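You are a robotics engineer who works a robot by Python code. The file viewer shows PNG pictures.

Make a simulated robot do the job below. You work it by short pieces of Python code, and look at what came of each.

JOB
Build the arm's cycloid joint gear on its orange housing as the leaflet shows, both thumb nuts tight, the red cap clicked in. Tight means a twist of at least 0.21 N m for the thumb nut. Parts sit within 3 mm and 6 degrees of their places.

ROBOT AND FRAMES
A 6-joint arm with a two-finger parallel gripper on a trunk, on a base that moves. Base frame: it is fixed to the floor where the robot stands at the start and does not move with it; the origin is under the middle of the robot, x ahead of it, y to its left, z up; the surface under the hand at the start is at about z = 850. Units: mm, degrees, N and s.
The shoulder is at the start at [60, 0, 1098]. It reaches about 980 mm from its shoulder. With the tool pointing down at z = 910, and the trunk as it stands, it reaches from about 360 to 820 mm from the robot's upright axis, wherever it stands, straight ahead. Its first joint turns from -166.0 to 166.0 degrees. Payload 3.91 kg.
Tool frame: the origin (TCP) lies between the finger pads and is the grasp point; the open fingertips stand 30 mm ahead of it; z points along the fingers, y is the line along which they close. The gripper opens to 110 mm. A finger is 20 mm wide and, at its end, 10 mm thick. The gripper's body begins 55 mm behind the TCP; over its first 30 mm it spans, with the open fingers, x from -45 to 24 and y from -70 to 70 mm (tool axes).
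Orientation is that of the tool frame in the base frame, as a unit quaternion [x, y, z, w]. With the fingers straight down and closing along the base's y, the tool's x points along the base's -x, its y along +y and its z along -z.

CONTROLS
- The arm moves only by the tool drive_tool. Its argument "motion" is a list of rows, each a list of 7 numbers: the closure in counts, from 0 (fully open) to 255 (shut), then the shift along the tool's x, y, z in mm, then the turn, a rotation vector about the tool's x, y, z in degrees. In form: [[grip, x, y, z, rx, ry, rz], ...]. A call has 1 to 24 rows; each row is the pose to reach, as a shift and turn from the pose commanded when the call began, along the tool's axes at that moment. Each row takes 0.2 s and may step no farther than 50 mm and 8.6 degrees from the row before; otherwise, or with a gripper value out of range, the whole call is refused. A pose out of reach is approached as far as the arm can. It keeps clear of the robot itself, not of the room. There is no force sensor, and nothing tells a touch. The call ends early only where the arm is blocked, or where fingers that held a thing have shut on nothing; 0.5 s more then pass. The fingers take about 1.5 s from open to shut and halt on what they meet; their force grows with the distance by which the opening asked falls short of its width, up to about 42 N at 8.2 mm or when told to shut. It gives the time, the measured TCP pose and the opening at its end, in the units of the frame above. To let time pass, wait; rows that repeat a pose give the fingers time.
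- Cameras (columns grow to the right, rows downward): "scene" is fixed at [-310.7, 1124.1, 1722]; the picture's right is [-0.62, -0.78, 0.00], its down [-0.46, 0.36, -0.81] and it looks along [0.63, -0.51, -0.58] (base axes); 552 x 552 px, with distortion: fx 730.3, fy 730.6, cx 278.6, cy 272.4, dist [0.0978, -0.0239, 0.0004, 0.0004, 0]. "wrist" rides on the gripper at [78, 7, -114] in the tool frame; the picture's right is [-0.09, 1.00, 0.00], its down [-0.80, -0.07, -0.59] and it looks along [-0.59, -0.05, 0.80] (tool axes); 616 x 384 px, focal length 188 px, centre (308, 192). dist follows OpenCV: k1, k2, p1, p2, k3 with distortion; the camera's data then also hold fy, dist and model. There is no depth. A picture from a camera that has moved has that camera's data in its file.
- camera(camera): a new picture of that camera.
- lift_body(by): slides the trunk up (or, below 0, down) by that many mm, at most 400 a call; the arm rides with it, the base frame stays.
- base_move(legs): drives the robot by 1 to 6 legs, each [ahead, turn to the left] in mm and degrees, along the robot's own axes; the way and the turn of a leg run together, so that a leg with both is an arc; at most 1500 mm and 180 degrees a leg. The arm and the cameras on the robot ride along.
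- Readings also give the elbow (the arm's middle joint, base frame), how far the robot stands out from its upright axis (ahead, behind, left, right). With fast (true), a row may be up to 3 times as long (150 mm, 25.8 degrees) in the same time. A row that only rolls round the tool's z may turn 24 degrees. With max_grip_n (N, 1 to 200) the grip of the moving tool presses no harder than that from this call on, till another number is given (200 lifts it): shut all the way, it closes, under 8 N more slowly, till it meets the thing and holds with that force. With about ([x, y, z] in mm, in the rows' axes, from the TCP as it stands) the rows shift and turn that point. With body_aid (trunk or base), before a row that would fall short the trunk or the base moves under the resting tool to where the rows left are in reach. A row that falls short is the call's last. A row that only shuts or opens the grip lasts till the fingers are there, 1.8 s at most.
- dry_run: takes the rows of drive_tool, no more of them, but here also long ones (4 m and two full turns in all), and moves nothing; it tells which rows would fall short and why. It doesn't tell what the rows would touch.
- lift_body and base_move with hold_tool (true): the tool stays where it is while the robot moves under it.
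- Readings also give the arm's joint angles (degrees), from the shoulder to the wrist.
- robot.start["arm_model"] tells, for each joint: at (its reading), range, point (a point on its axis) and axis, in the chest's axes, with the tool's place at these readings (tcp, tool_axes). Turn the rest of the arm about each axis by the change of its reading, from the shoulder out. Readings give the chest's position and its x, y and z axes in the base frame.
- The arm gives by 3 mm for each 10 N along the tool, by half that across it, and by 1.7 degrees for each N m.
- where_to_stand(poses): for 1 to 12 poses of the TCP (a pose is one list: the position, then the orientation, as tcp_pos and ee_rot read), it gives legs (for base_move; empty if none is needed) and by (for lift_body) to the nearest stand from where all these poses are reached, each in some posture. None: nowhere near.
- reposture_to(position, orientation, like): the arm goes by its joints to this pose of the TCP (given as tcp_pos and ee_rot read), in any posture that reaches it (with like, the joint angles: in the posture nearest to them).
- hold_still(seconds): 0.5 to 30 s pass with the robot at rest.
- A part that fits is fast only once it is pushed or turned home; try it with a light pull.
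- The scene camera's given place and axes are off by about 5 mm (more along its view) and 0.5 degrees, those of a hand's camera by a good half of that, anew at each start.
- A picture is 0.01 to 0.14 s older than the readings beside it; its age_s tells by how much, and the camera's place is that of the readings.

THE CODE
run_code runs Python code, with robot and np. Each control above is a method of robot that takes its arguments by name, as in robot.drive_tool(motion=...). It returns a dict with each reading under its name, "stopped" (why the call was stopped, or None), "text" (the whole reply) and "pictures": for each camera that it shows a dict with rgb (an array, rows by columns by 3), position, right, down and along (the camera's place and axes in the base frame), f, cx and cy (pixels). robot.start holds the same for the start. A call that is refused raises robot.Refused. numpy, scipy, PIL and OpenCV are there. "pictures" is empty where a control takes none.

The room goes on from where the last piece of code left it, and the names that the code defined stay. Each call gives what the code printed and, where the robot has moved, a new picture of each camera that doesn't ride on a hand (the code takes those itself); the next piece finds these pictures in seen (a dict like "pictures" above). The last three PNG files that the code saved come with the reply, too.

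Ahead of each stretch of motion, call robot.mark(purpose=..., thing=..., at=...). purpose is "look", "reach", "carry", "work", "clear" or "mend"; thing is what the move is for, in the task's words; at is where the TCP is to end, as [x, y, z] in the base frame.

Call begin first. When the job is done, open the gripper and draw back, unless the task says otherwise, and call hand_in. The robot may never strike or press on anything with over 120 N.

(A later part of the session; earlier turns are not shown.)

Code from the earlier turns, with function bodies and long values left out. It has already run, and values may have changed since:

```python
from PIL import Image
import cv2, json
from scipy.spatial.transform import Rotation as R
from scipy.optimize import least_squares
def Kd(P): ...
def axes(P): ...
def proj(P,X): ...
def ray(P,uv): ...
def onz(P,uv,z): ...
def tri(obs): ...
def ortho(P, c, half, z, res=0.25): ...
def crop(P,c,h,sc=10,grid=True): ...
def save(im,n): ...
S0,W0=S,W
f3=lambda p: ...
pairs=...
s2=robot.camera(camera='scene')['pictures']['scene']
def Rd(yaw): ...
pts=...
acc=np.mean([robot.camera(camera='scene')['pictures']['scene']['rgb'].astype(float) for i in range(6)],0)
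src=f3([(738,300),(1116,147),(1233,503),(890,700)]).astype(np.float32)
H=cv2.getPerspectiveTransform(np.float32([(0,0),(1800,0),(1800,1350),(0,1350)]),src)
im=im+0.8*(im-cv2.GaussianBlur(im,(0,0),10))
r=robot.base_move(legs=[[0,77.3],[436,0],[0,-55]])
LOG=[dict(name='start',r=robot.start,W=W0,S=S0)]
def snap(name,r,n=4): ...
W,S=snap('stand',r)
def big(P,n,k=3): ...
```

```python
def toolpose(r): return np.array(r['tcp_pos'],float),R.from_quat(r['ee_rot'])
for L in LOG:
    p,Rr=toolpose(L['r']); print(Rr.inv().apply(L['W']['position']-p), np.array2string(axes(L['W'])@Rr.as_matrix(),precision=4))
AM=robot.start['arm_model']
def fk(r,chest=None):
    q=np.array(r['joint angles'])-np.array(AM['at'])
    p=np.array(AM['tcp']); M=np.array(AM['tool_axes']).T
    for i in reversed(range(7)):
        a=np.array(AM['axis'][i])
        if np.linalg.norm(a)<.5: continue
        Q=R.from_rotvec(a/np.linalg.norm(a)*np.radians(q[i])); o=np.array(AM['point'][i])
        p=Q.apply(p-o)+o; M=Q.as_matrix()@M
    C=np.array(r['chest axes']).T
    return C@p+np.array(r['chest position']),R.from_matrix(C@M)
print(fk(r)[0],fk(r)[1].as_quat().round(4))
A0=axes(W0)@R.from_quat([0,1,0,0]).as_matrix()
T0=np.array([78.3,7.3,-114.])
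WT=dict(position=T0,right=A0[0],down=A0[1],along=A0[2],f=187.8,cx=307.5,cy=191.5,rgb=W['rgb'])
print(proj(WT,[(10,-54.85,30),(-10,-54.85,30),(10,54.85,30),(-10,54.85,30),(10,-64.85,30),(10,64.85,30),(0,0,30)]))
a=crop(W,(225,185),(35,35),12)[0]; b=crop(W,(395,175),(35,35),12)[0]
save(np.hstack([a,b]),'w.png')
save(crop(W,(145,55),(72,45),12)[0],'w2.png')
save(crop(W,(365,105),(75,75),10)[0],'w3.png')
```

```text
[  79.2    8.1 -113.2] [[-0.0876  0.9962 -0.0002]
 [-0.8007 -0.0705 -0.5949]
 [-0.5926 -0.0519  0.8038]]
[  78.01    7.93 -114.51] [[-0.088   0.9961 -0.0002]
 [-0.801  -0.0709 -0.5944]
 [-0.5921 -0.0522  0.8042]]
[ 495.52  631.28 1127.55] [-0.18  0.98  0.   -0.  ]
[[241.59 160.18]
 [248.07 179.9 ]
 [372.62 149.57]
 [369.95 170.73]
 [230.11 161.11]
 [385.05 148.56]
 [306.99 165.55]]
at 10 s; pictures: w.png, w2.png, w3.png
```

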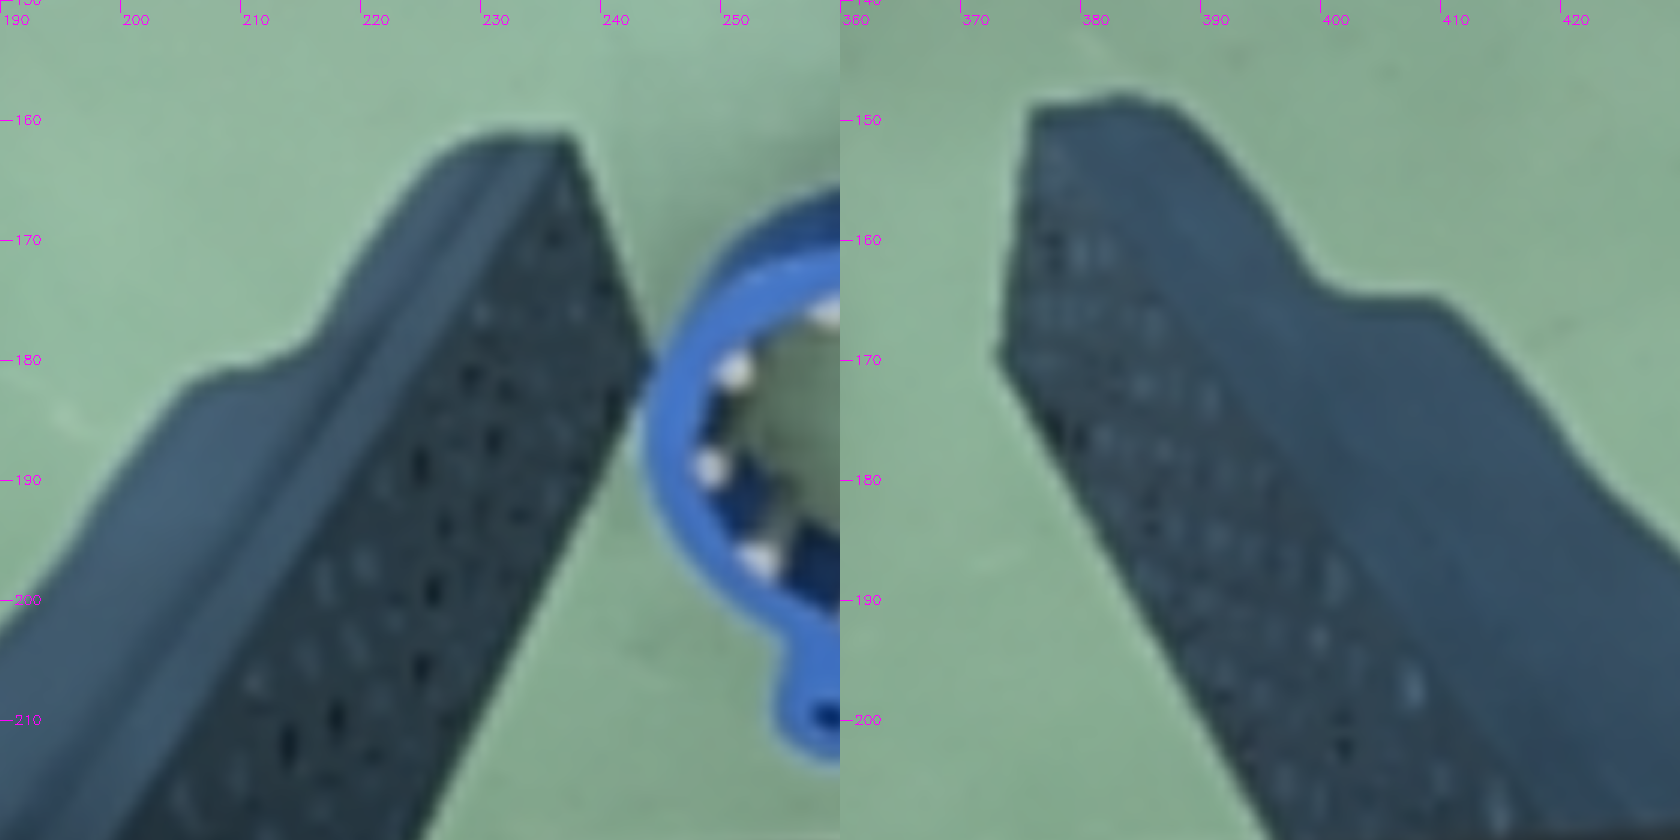

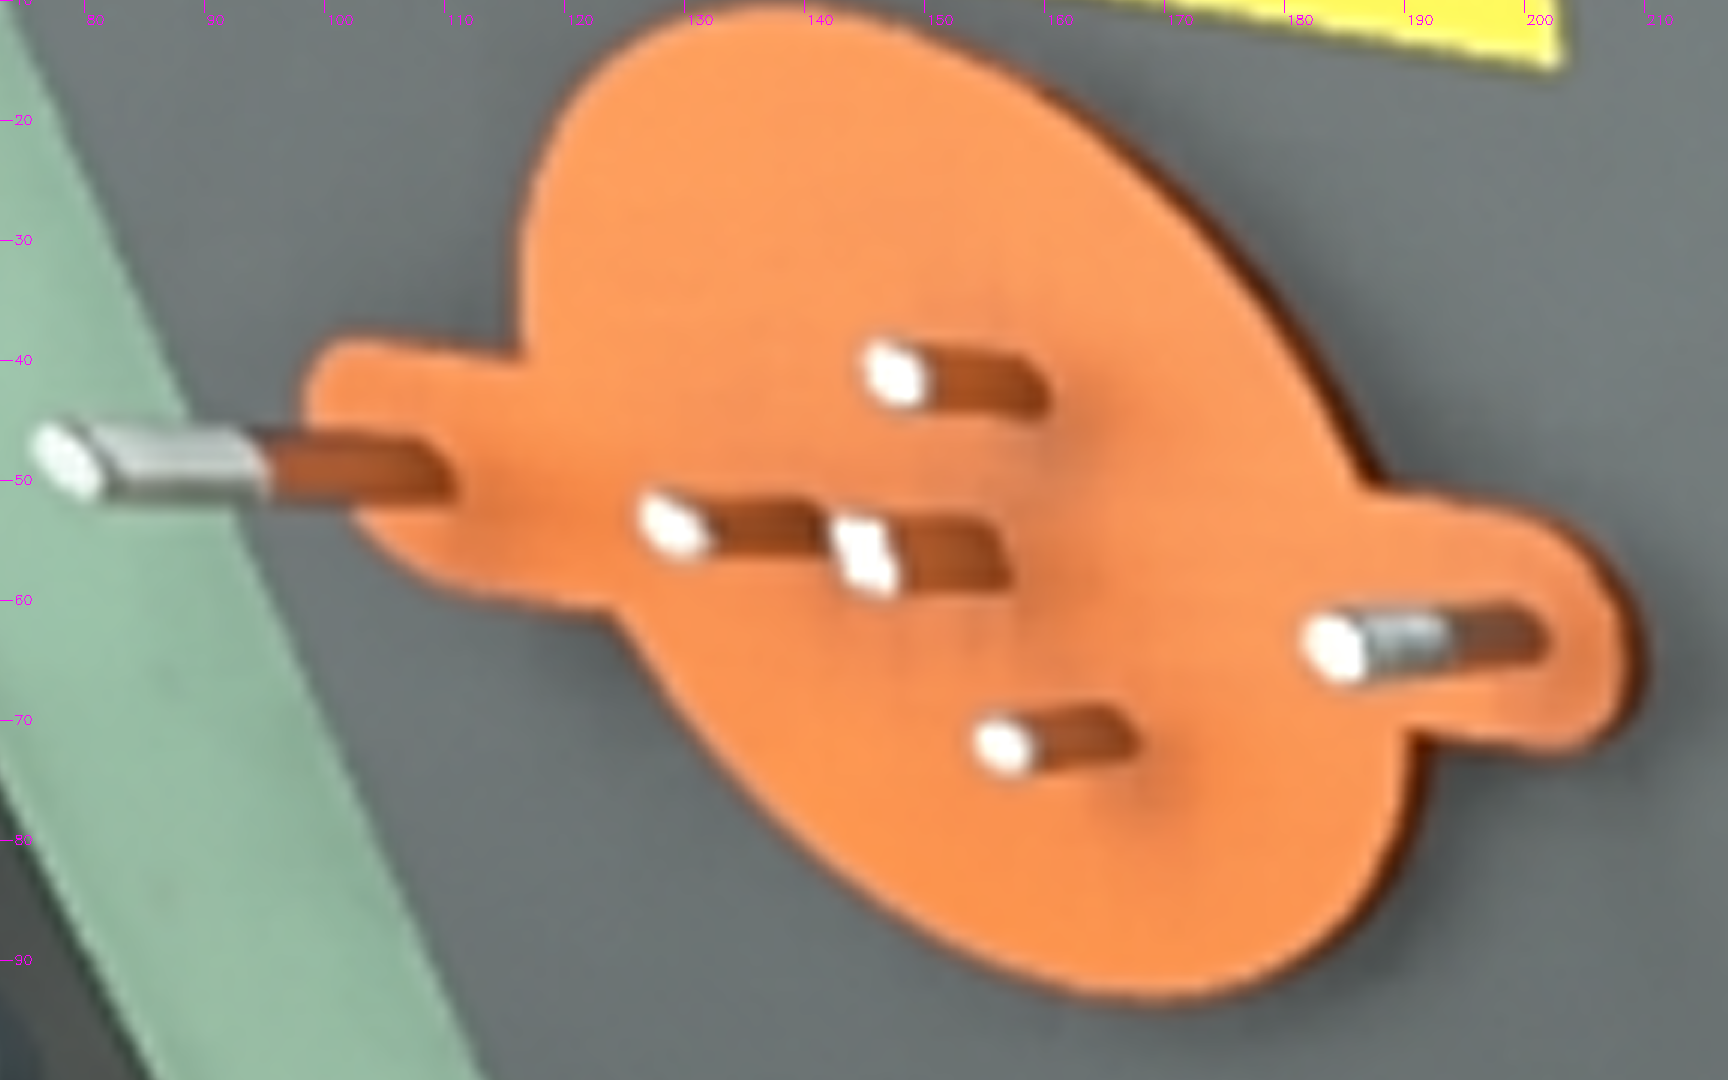

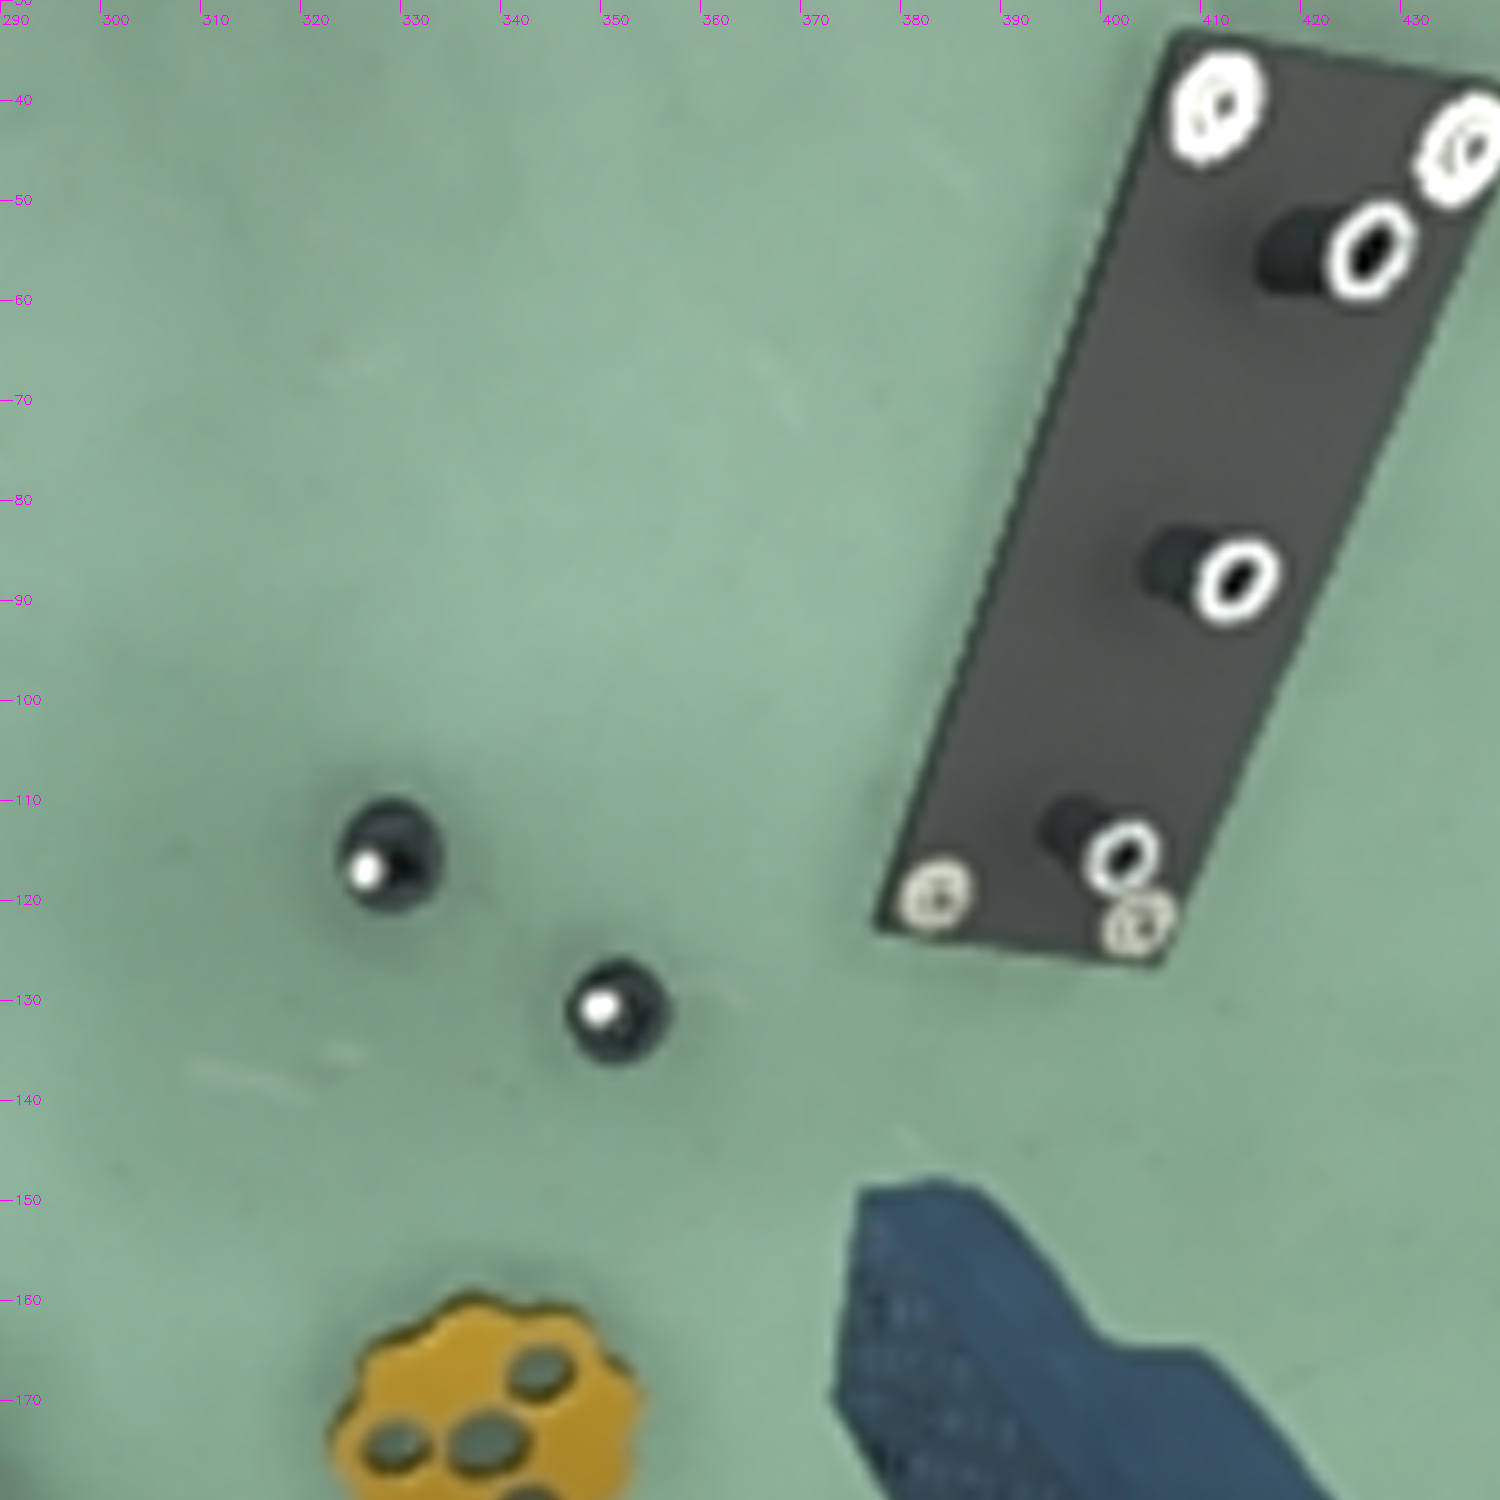

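```python
OBS={}  # name -> {view: uv}; view 'S' or log index
def add(view,d,conv=lambda p:np.array(p,float)):
    for k,p in d.items(): OBS.setdefault(k,{})[view]=conv(p)
add('S',{k:v[0] for k,v in pairs.items()},f3); add(0,{k:v[1] for k,v in pairs.items()},f3)
add('S',dict(pin0=(981,847),pin1=(924,857),pin2=(969,880),rs1=(556,1330),rs2=(490,1379),rs3=(406,1209),rs4=(339,1253),nutB=(805,728),sl1=(387,1215),sl2=(441,1259),sl3=(499,1305),ringe1=(456,800),ringe2=(549,908),brass=(343,1041),dot1=(551,1093),dot2=(457,1124),matNL=(1098,795),matFL=(960,727),matNR=(1255,684),matFR=(1120,625),labFL=(947,1000),labFR=(1108,881),labNR=(1154,904),labNL=(993,1033)),f3)
add(0,dict(ringe1=(1578,655),ringe2=(1702,519),matNL=(1202,422),matNR=(943,479),matFR=(974,604),labFL=(1673,207),labFR=(1363,283),labNR=(1374,212),labNL=(1709,124)),f3)
add(0,dict(pin0=(493.8,123.5),pin1=(510,129.2),pin2=(518.2,107.8),shaft=(507.2,120.2),studR=(474.8,133.7),studL=(566,113.8)))
add(1,dict(scr3=(682,364),scr4=(362,325),coverhub=(30,260),ringe1=(779,630),ringe2=(822,498),nutB=(460,491),matNL=(180,151),matFL=(299,379)),f3)
add(1,dict(studR=(78.8,48.6),studL=(184.2,64),shaft=(145.1,56.3),pin0=(129.2,53.8),pin1=(156.6,72.1),pin2=(147.6,41.2),rs1=(411.7,40.6),rs2=(436.4,44.9),rs3=(383.5,119.5),rs4=(403.8,122.4),sl1=(402.2,115.8),sl2=(413.6,88),sl3=(427,55.1),brass=(338.9,174.5),dot1=(326.6,117.1),dot2=(350,130.6),labFL=(203.4,15.9)))
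CAL=np.zeros(16)
def wcam(p,Rr,cal=None,rgb=None):
    c=CAL if cal is None else cal
    A=R.from_rotvec(np.radians(c[3:6])).as_matrix()@A0
    M=Rr.as_matrix(); B=A@M.T
    return dict(position=p+M@(T0+A0.T@c[:3]),right=B[0],down=B[1],along=B[2],f=187.8+c[6],cx=307.5+c[7],cy=191.5+c[8],dist=np.array([c[15],0,0,0,0]),rgb=rgb)
def scam(cal=None,rgb=None):
    c=CAL if cal is None else cal
    A=axes(S0); B=R.from_rotvec(np.radians(c[12:15])).as_matrix()@A
    P=dict(S0); P.update(position=S0['position']+A.T@c[9:12],right=B[0],down=B[1],along=B[2],cx=S0['cx']-.5,cy=S0['cy']-.5)
    if rgb is not None: P['rgb']=rgb
    return P
def meas(L):
    p,Rr=toolpose(L['r']); Rc=R.from_matrix(axes(L['W']).T@A0)
    Rm=R.concatenate([Rr,Rc]).mean(); pc=L['W']['position']-Rm.apply(T0)
    return (p+pc)/2,Rm
SIG=np.array([3,3,6,.35,.35,.35,1,.3,.3,5,5,10,.5,.5,.5,.002])
PT={}; DV={}
def BA(verbose=True):
    global CAL
    names=[k for k in OBS if len(OBS[k])>1]; views=sorted({v for k in names for v in OBS[k] if v!='S'})
    M={v:meas(LOG[v]) for v in views}
    def cams(x):
        C={'S':scam(x[:16])}
        for i,v in enumerate(views):
            d=x[16+6*i:22+6*i]; C[v]=wcam(M[v][0]+d[:3],R.from_rotvec(np.radians(d[3:]))*M[v][1],x[:16])
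        return C
    n0=16+6*len(views); x0=np.r_[CAL,np.zeros(6*len(views))]; C=cams(x0)
    x0=np.r_[x0,np.concatenate([tri([(C[v],u) for v,u in OBS[k].items()])[0] for k in names])]
    idx={v:[i for i,k in enumerate(names) if v in OBS[k]] for v in C}
    UV={v:np.array([OBS[names[i]][v] for i in idx[v]]) for v in C}
    def f(x):
        C=cams(x); X=x[n0:].reshape(-1,3)
        res=[x[:16]/SIG,x[16:n0]/np.tile([.35,.35,.35,.05,.05,.05],len(views))]
        for v in C: res.append(((proj(C[v],X[idx[v]])-UV[v])/.3).ravel())
        for g in (['scr1','scr2','scr3','scr4'],['matNL','matFL','matNR','matFR'],['labFL','labFR','labNL','labNR'],['rs1','rs2','rs3','rs4'],['sl1','sl2','sl3'],['nutA','nutB'],['silver','brass'],['studL','studR'],['pin0','pin1','pin2']):
            z=np.array([X[names.index(k),2] for k in g if k in names]); res.append((z-z.mean())/.2)
        return np.concatenate(res)
    s=least_squares(f,x0,loss='soft_l1',f_scale=2,x_scale='jac'); x=s.x; CAL=x[:16]
    sd=np.sqrt(np.diag(np.linalg.inv(s.jac.T@s.jac)))
    C=cams(x)
    for i,v in enumerate(views): DV[v]=x[16+6*i:22+6*i]
    for i,k in enumerate(names):
        PT[k]=x[n0+3*i:n0+3*i+3]
        if verbose: print(k,PT[k],sd[n0+3*i:n0+3*i+3],{v:round(float(np.linalg.norm(proj(C[v],PT[k])[0]-u)),1) for v,u in OBS[k].items()})
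    print('cal',CAL,CAL[15]); print('sd',sd[:16]); print(DV)
BA()
print(proj(wcam(np.zeros(3),R.identity()),[(10,-54.85,30),(-10,-54.85,30),(10,54.85,30),(-10,54.85,30)]))
```

```text
nutA [462.81 173.83 866.87] [4.94 3.12 5.72] {'S': 0.1, 0: 0.1}
coverhub [601.   140.29 875.09] [5.49 3.42 5.78] {'S': 0.5, 0: 0.1, 1: 0.2}
silver [645.86 -60.93 861.5 ] [6.04 3.8  5.94] {'S': 0.0, 0: 0.0}
studR [498.59 316.68 919.75] [4.85 3.1  5.51] {'S': 0.9, 0: 0.2, 1: 0.5}
studL [478.43 450.93 919.68] [4.73 3.05 5.51] {'S': 0.9, 0: 0.1, 1: 0.5}
scr1 [413.45 275.27 866.06] [4.68 2.97 5.69] {'S': 0.2, 0: 0.2}
scr2 [384.6  464.79 866.03] [4.51 2.91 5.69] {'S': 0.2, 0: 0.2}
scr3 [563.54 492.46 866.01] [5.19 3.25 5.69] {'S': 0.2, 0: 0.1, 1: 0.2}
scr4 [592.6  302.24 865.93] [5.38 3.32 5.69] {'S': 0.0, 0: 0.3, 1: 0.2}
cap [827.85 721.03 869.75] [6.45 4.08 5.94] {'S': 0.2, 0: 0.4}
shaft [488.59 384.2  896.42] [4.85 3.07 5.58] {'S': 0.1, 0: 0.0, 1: 0.1}
pin0 [491.71 362.67 896.83] [4.87 3.08 5.58] {'S': 0.5, 0: 0.3, 1: 0.0}
pin1 [505.44 397.26 896.9 ] [4.9  3.1  5.58] {'S': 0.3, 0: 0.1, 1: 0.2}
pin2 [468.72 391.66 896.93] [4.77 3.03 5.57] {'S': 0.5, 0: 0.2, 1: 0.1}
rs1 [359.42 766.88 860.45] [4.41 3.06 5.8 ] {'S': 0.2, 1: 0.1}
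rs2 [353.52 808.39 860.46] [4.39 3.12 5.8 ] {'S': 0.2, 1: 0.2}
rs3 [479.36 784.33 860.52] [4.91 3.35 5.8 ] {'S': 0.2, 1: 0.2}
rs4 [473.79 826.48 860.5 ] [4.89 3.41 5.81] {'S': 0.2, 1: 0.2}
nutB [700.7  338.94 866.87] [5.9  3.62 5.73] {'S': 0.2, 1: 0.1}
sl1 [460.55 803.07 884.19] [4.77 3.33 5.7 ] {'S': 0.1, 1: 0.2}
sl2 [416.41 796.74 884.19] [4.58 3.22 5.7 ] {'S': 0.0, 1: 0.0}
sl3 [372.07 789.93 884.18] [4.41 3.11 5.7 ] {'S': 0.1, 1: 0.1}
ringe1 [761.76 583.15 881.3 ] [6.05 3.73 5.81] {'S': 0.2, 0: 0.7, 1: 0.3}
ringe2 [627.6  596.74 879.4 ] [5.43 3.44 5.74] {'S': 0.4, 0: 0.3, 1: 0.2}
brass [619.03 746.26 861.5 ] [5.56 3.6  5.93] {'S': 0.1, 1: 0.2}
dot1 [505.25 676.12 861.4 ] [5.   3.25 5.84] {'S': 0.0, 1: 0.0}
dot2 [517.18 730.26 861.42] [5.06 3.35 5.85] {'S': 0.1, 1: 0.1}
matNL [526.24 222.94 853.67] [5.19 3.22 5.81] {'S': 0.2, 0: 0.3, 1: 0.4}
matFL [647.7  241.35 853.71] [5.71 3.5  5.82] {'S': 0.3, 1: 0.2}
matNR [553.96  36.79 853.75] [5.47 3.43 5.82] {'S': 0.1, 0: 0.1}
matFR [676.06  54.59 853.77] [6.01 3.69 5.82] {'S': 0.4, 0: 0.6}
labFL [419.47 454.45 865.28] [4.65 2.97 5.67] {'S': 1.4, 0: 0.2, 1: 0.7}
labFR [443.18 295.8  865.25] [4.79 3.02 5.67] {'S': 0.1, 0: 0.1}
labNR [407.41 289.45 865.21] [4.66 2.96 5.67] {'S': 0.5, 0: 0.4}
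labNL [382.83 448.63 865.1 ] [4.51 2.9  5.67] {'S': 0.4, 0: 0.1}
cal [ 1.43 -0.53  5.32 -0.21  0.01 -0.3  -1.2   0.13 -0.04  2.41 -4.57 -1.46  0.53 -0.04 -0.2  -0.  ] -0.0007724099463273681
sd [2.88 2.75 5.55 0.2  0.1  0.11 0.97 0.3  0.29 3.21 3.74 3.6  0.12 0.17 0.11 0.  ]
{0: array([ 0.01, -0.  , -0.01,  0.03,  0.01, -0.04]), 1: array([-0.01,  0.02, -0.01, -0.02, -0.02,  0.03])}
[[238.06 160.98]
 [245.06 181.18]
 [372.59 149.36]
 [369.95 171.13]]
at 10 s; pictures: none, as the robot has not moved
```

```python
from scipy.ndimage import map_coordinates, spline_filter, gaussian_filter1d
_sp={}
def spl(rgb):
    k=id(rgb)
    if k not in _sp: _sp[k]=(rgb,[spline_filter(rgb[...,c].astype(float)) for c in range(3)])
    return _sp[k][1]
def samp(rgb,uv): return np.stack([map_coordinates(s,[uv[...,1],uv[...,0]],order=3,prefilter=False,mode='nearest') for s in spl(rgb)],-1)
def edges(rgb,uv,n,L=2.5,w=None):
    t=np.arange(-L,L+.001,.05); pr=samp(rgb,uv[:,None,:]+t[None,:,None]*n[:,None,:])
    g=gaussian_filter1d(pr,8,axis=1,order=1,mode='nearest')/.05
    g=np.linalg.norm(g,axis=2) if w is None else g@np.array(w,float)
    i=g.argmax(1); ok=(i>8)&(i<len(t)-9)&(uv[:,0]>3)&(uv[:,1]>3)&(uv[:,0]<rgb.shape[1]-4)&(uv[:,1]<rgb.shape[0]-4)
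    return uv+t[i][:,None]*n,g.max(1)*ok
def fitline(rgb,a,b,L=2.5,m=2.0,w=None):
    a=np.array(a,float); b=np.array(b,float); d=b-a; l=np.linalg.norm(d); d/=l; n=np.array([-d[1],d[0]])
    uv=a+np.arange(m,l-m,.5)[:,None]*d; e,s=edges(rgb,uv,np.tile(n,(len(uv),1)),L,w); e=e[s>0.4*np.median(s)]
    k=np.ones(len(e),bool)
    for it in range(3):
        c=e[k].mean(0); nn=np.linalg.svd(e[k]-c)[2][1]; rr=(e-c)@nn; k=np.abs(rr)<max(.2,2.5*np.std(rr[k]))
    return np.r_[nn,-nn@c]
def isect(a,b): x=np.cross(a,b); return x[:2]/x[2]
for im in (W0['rgb'],W['rgb']):
    l1=fitline(im,(237.7,161),(244.5,181)); l2=fitline(im,(244.5,181),(228,214)); l3=fitline(im,(237.7,161),(201,219))
    r1=fitline(im,(375.9,148.8),(373.1,170)); r2=fitline(im,(373.1,170),(393,205))
    print(isect(l1,l3),isect(l1,l2),isect(r1,r2),'vp',isect(l2,r2),isect(l3,r2))
    r3=fitline(im,(375.9,148.8),(414,205),3); print(isect(r1,r3), isect(r3,l3))
    print(edges(im,np.array([(236,161.),(234.5,161),(377.5,149),(379,149)]),np.tile([0,1.],(4,1)))[0])
print(proj(wcam(np.zeros(3),R.identity()),[(0,0,1e7)]))
```

```text
[237.68 160.72] [244.46 180.65] [372.9  169.95] vp [306.77  54.18] [306.55  53.79]
[375.34 150.78] [304.34  57.22]
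[[236.   161.2 ]
 [234.5  161.2 ]
 [377.5  148.35]
 [379.   148.45]]
[237.68 160.7 ] [244.55 180.65] [372.98 169.94] vp [307.11  54.1 ] [306.84  53.62]
[375.6  149.86] [307.04  53.32]
[[236.   161.2 ]
 [234.5  161.15]
 [377.5  148.65]
 [379.   148.6 ]]
[[306.88  54.48]]
at 10 s; pictures: none, as the robot has not moved
```

```python
from scipy.spatial.transform import Slerp
def yaw_of(Rr): x=-Rr.apply([1,0,0]); return np.degrees(np.arctan2(x[1],x[0]))
pm,Rm=meas(LOG[1]); print(pm,yaw_of(Rm))
CMD=dict(p=pm.copy(),yaw=yaw_of(Rm),R=Rd(yaw_of(Rm)),g=0)
cnt=lambda w:int(round(np.clip(255*(1-w/110),0,255)))
def send(poses,**kw):
    # poses: list of (p,yaw,grip counts)
    rows=[[int(g)]+list(map(float,CMD['R'].inv().apply(np.array(p)-CMD['p'])))+[0.,0.,float(-(y-CMD['yaw']))] for p,y,g in poses]
    r=robot.drive_tool(motion=rows,**kw)
    p,y,g=poses[-1]; CMD.update(p=np.array(p,float),yaw=y,R=Rd(y),g=g)
    pm,Rm=toolpose(r)
    print('t',r['time'],'cmd',CMD['p'],round(y,2),'err',pm-CMD['p'],'rot err',np.degrees((Rm*CMD['R'].inv()).as_rotvec()),'open',r['opening'],'J',r['joint angles'],'stopped',r['stopped'])
    if r['stopped']: print(r['text'])
    return r
def plan(wps,yaw=None,w=None,v=42,om=8.3,yr=(0,1),gr=(0,.7),rad=35,nmin=2):
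    P=[CMD['p']]+[np.array(p,float) for p in wps]; pts=[P[0]]
    for i in range(1,len(P)-1):
        a=P[i-1]-P[i]; b=P[i+1]-P[i]; la=np.linalg.norm(a); lb=np.linalg.norm(b)
        A=P[i]+a/la*min(rad,la*.5); B=P[i]+b/lb*min(rad,lb*.5)
        for t in np.linspace(0,1,15): pts.append((1-t)**2*A+2*t*(1-t)*P[i]+t*t*B)
    pts.append(P[-1]); pts=np.array(pts); s=np.r_[0,np.cumsum(np.linalg.norm(np.diff(pts,axis=0),axis=1)+1e-9)]
    u=np.linspace(0,1,600); X=np.stack([np.interp(u*s[-1],s,pts[:,k]) for k in range(3)],1)
    yaw=CMD['yaw'] if yaw is None else yaw; g1=CMD['g'] if w is None else cnt(w)
    Y=CMD['yaw']+(yaw-CMD['yaw'])*np.clip((u-yr[0])/(yr[1]-yr[0]),0,1)
    G=CMD['g']+(g1-CMD['g'])*np.clip((u-gr[0])/(gr[1]-gr[0]),0,1)
    c=np.r_[0,np.cumsum(np.maximum(np.linalg.norm(np.diff(X,axis=0),axis=1)/v,np.abs(np.diff(Y))/om))+1e-9*np.arange(599)]
    n=nmin
    while True:
        sp=np.minimum(1,np.minimum((np.arange(n)+1)/2.6,(n-np.arange(n))/3.2))
        if sp.sum()>=c[-1]: break
        n+=1
    cc=np.cumsum(sp)/sp.sum()*c[-1]
    return [(np.array([np.interp(k,c,X[:,j]) for j in range(3)]),float(np.interp(k,c,Y)),int(round(np.interp(k,c,G)))) for k in cc]
def go(wps,**kw):
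    sk={k:kw.pop(k) for k in ('max_grip_n',) if k in kw}
    ps=plan(wps,**kw); assert len(ps)<=24,len(ps)
    return send(ps,**sk)
PSI=8.55
robot.mark(purpose='reach',thing='first cam',at=[517,733,885])
r=go([(517,733,990),(517,733,925)],yaw=92,w=45,yr=(0,.85))
W,S=snap('cam2hover',r); big(W,'w.png')
save(crop(W,(308,130),(70,70),10)[0],'w2.png')
save(crop(S,(150,340),(70,70),10)[0],'s.png')
```

```text
[ 495.21  631.83 1127.55] 21.078807332726594
t 12.6 cmd [517. 733. 925.] 92.0 err [-2.8  1.6  2.4] rot err [-0.24 -0.09 -0.22] open 45.0 J [-15.3, 29.1, 0.0, 120.2, -0.3, 30.9, -55.2] stopped None
at 13 s; pictures: scene, w.png, w2.png, s.png
```

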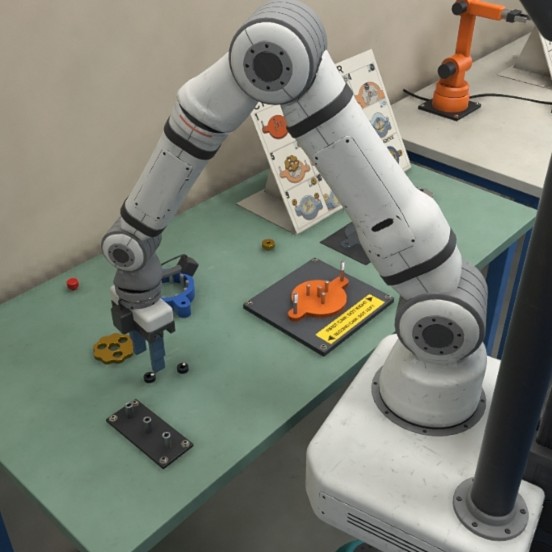

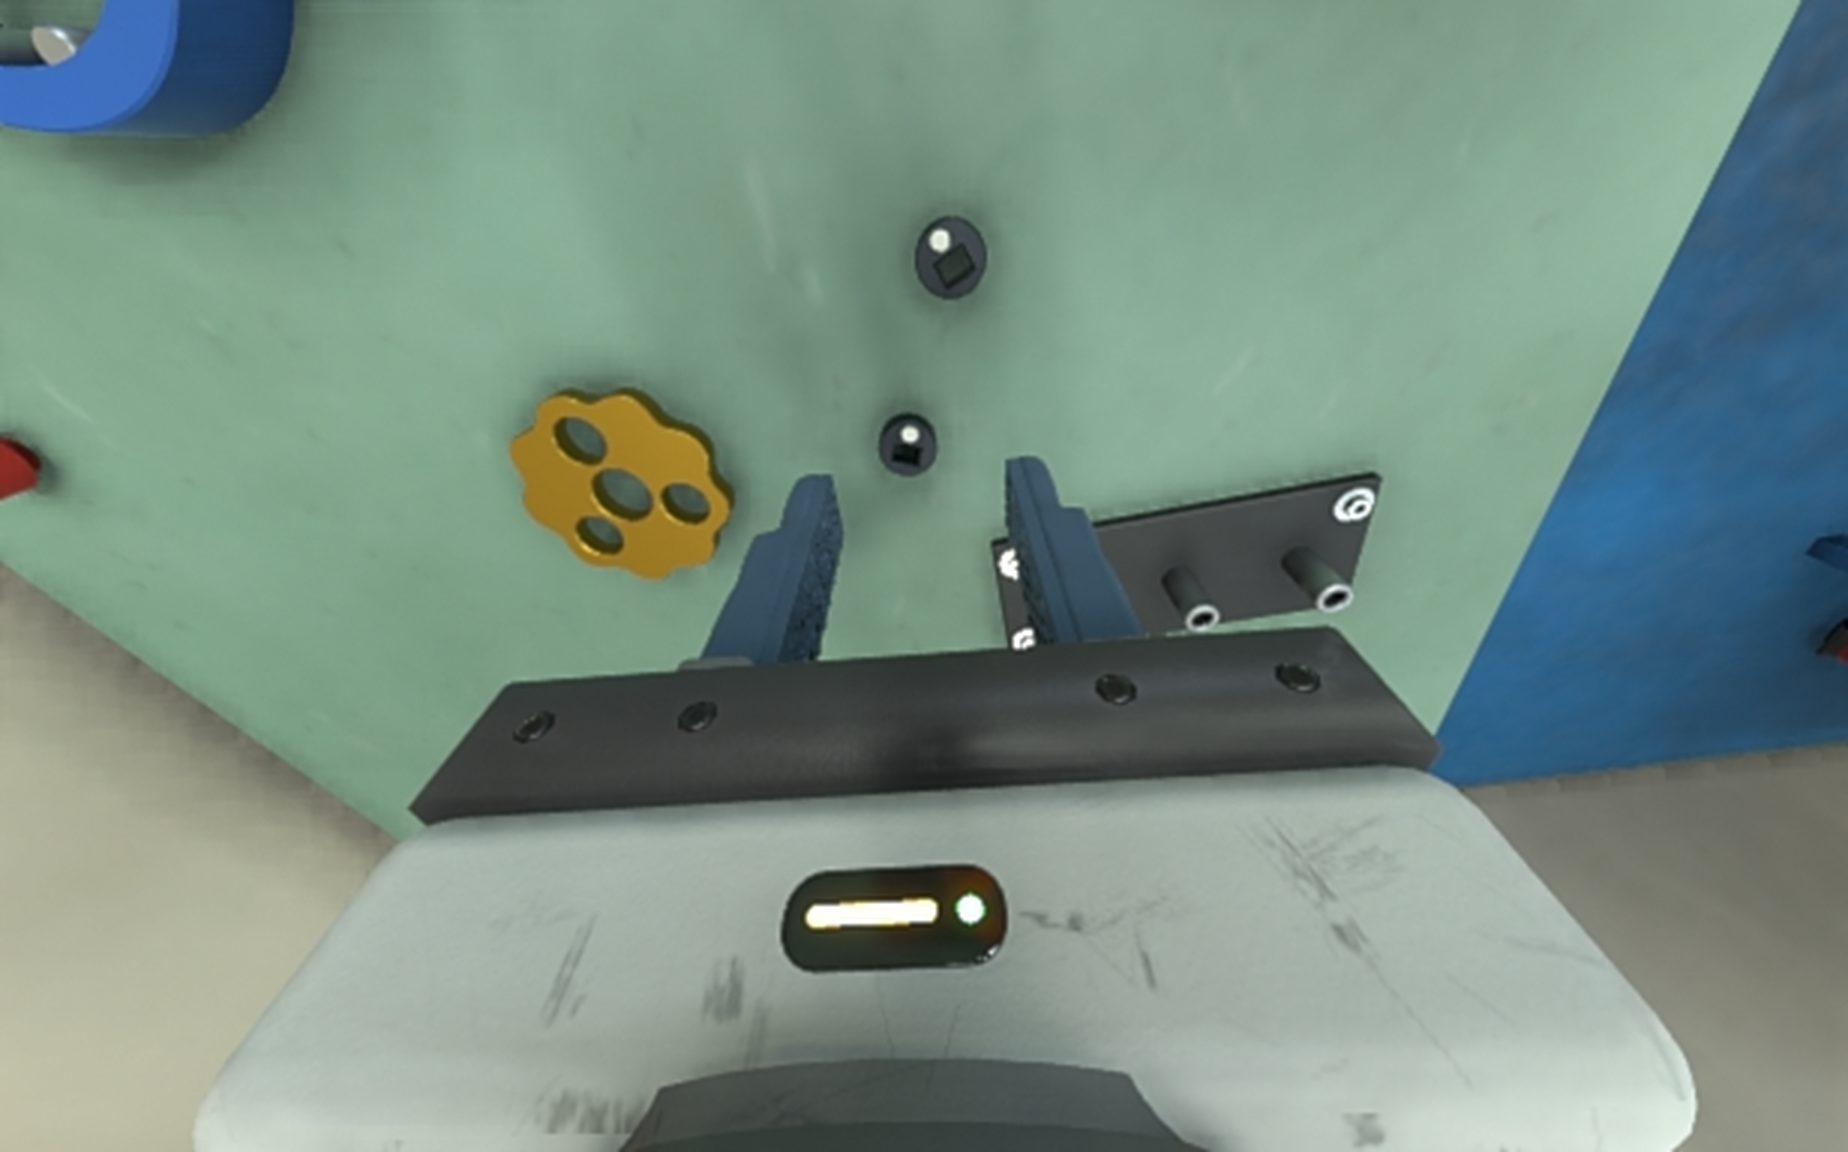

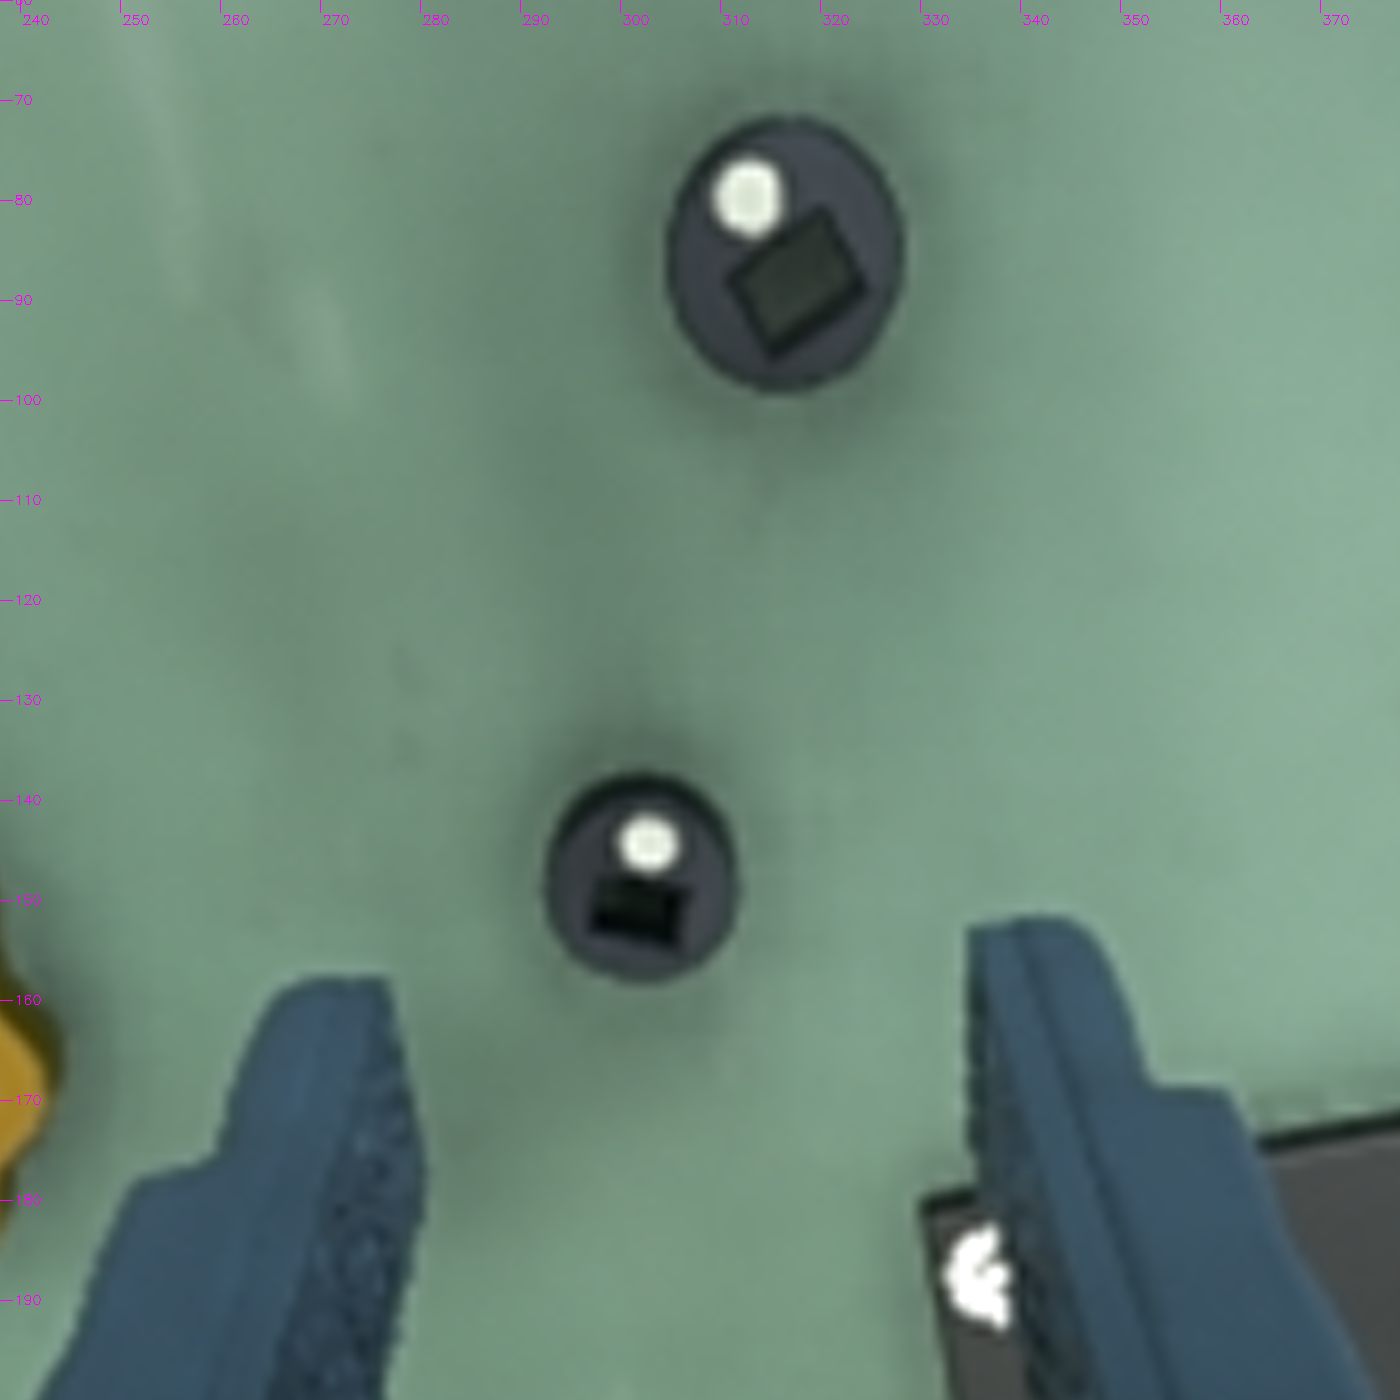

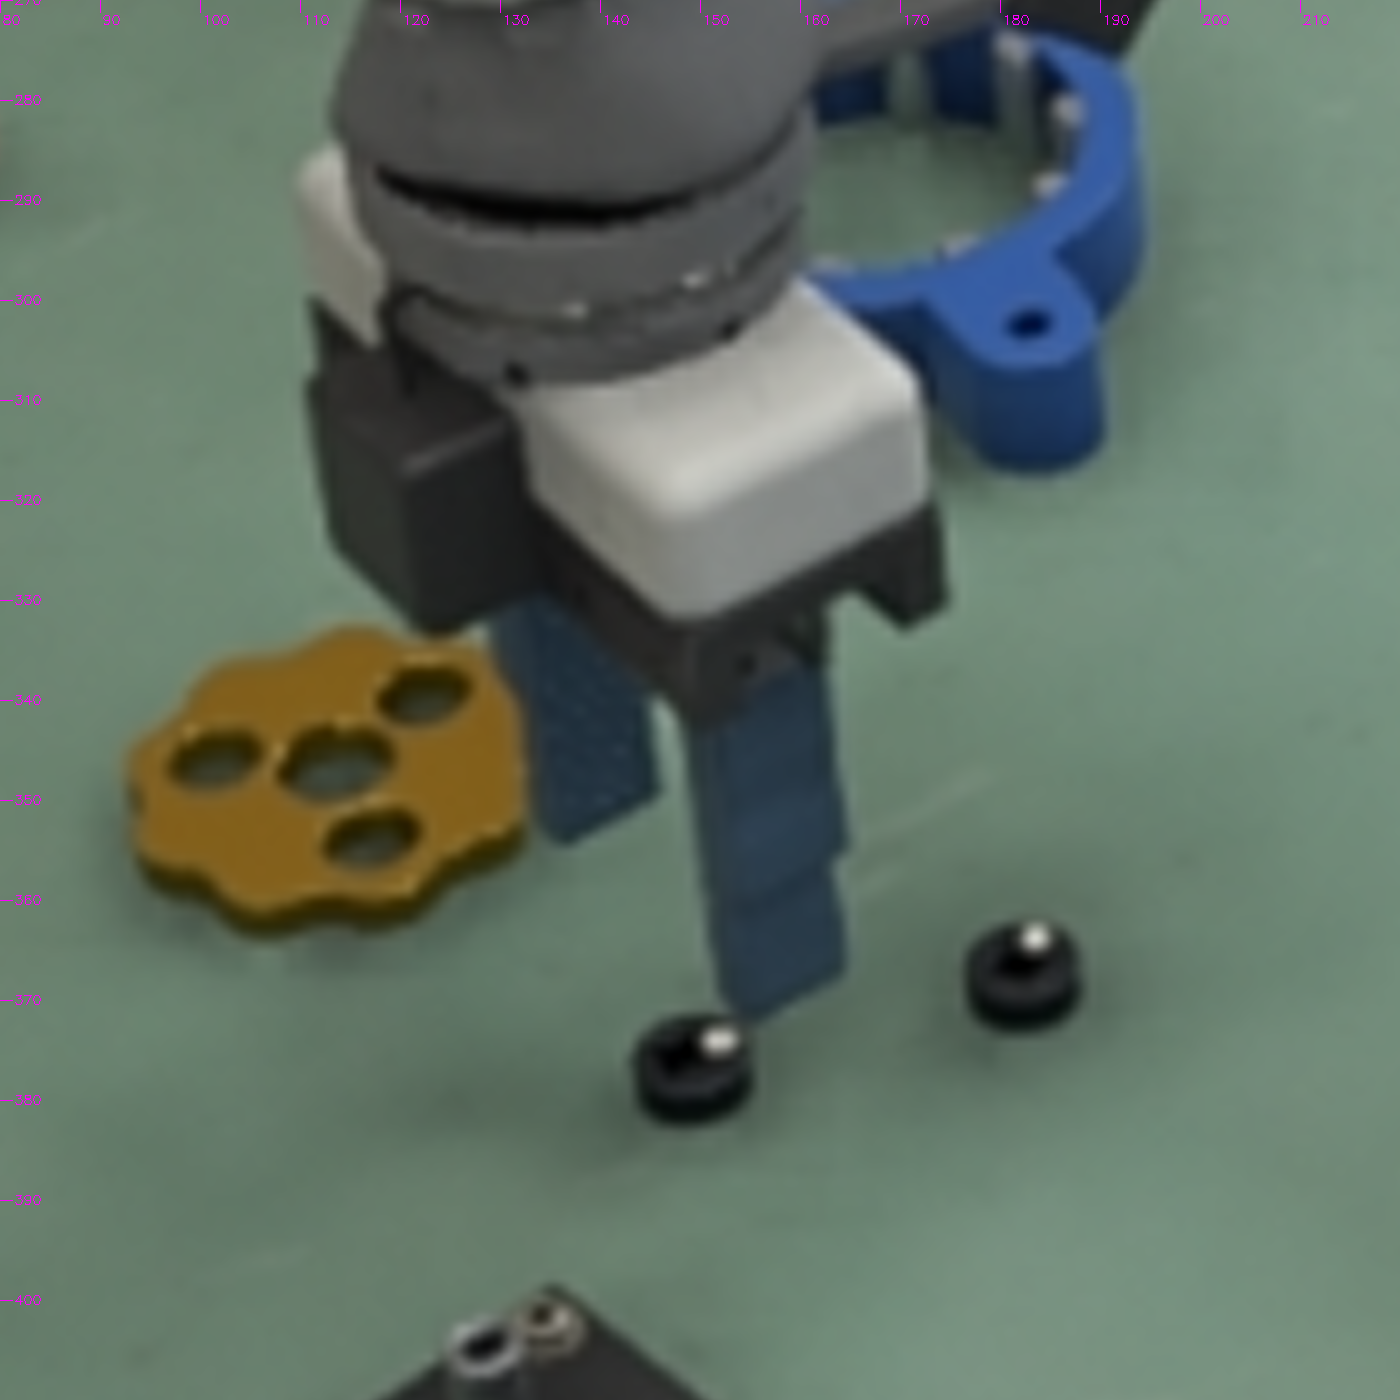

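```python
c=robot.camera(camera='wrist'); print({k:v for k,v in c.items() if k!='pictures'})
Wn=c['pictures']['wrist']
def campose(Wp):
    Rc=R.from_matrix(axes(Wp).T@A0); return Wp['position']-Rc.apply(T0),Rc
for X in (W,Wn):
    p,Rc=campose(X); print(p,np.degrees((Rc*CMD['R'].inv()).as_rotvec()))
print(fk(r)[0]); print(r['text'])
print(np.abs(Wn['rgb'].astype(int)-W['rgb']).mean())
print(robot.dry_run(motion=[[150,0,0,10,0,0,0]]))
def blob(rgb,c,rad,ch=None,thr=.5,sign=1):
    c=np.array(c,float)
    for it in range(3):
        g=np.arange(-rad,rad+.01,.1); U,V=np.meshgrid(g,g); m=U*U+V*V<rad*rad
        a=samp(rgb,np.stack([U+c[0],V+c[1]],-1)); a=sign*(a.mean(-1) if ch is None else a@np.array(ch,float))
        lo=np.percentile(a[m],15); hi=np.percentile(a[m],95); k=(a>lo+thr*(hi-lo))&m
        c=c+[U[k].mean(),V[k].mean()]
    return c
for X in (W,Wn): print(blob(X['rgb'],(312.9,79.8),6),blob(X['rgb'],(302.9,144.3),4.5))
print(blob(S['rgb'],(183.5,363.8),2.2),blob(S['rgb'],(151.9,374),2.4))
save(crop(W,(400,187),(80,40),10)[0],'w.png'); save(crop(W,(207,160),(45,40),14)[0],'w2.png')
```

```text
{'stopped': None, 'text': 'taken', 'taken': ''}
[516.9  734.09 924.49] [-0.3   0.05 -0.25]
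[516.9  734.09 924.49] [-0.3   0.05 -0.25]
[515.01 732.83 926.02]
time: 12.6
tcp_pos: [514.2, 734.6, 927.4]
ee_rot: [0.718, -0.696, 0.002, 0.001]
opening: 45.0
joint angles: [-15.3, 29.1, 0.0, 120.2, -0.3, 30.9, -55.2]
elbow: [338.9, 604.0, 1430.9]
joints allow a turn about the tool's z of: [230.0, -110.0]
trunk travel left (down, up): [-523.0, 87.0]
robot x, y, heading: [96.8, 445.8, 21.0]
stands out: [554.0, 260.0, 264.0, 263.0]
chest position: [97.7, 446.0, 1098.5]
chest axes: [[0.9332, 0.3594, 0.0001], [-0.3594, 0.9332, 0.0], [-0.0001, -0.0001, 1.0]]
3.6731235344516593
{'stopped': None, 'text': 'every row is in reach', 'every row is in reach': '', 'pictures': {}}
[312.87  79.68] [302.86 144.36]
[312.87  79.68] [302.86 144.37]
[183.56 363.58] [151.99 373.96]
at 13 s; pictures: scene, w.png, w2.png
```

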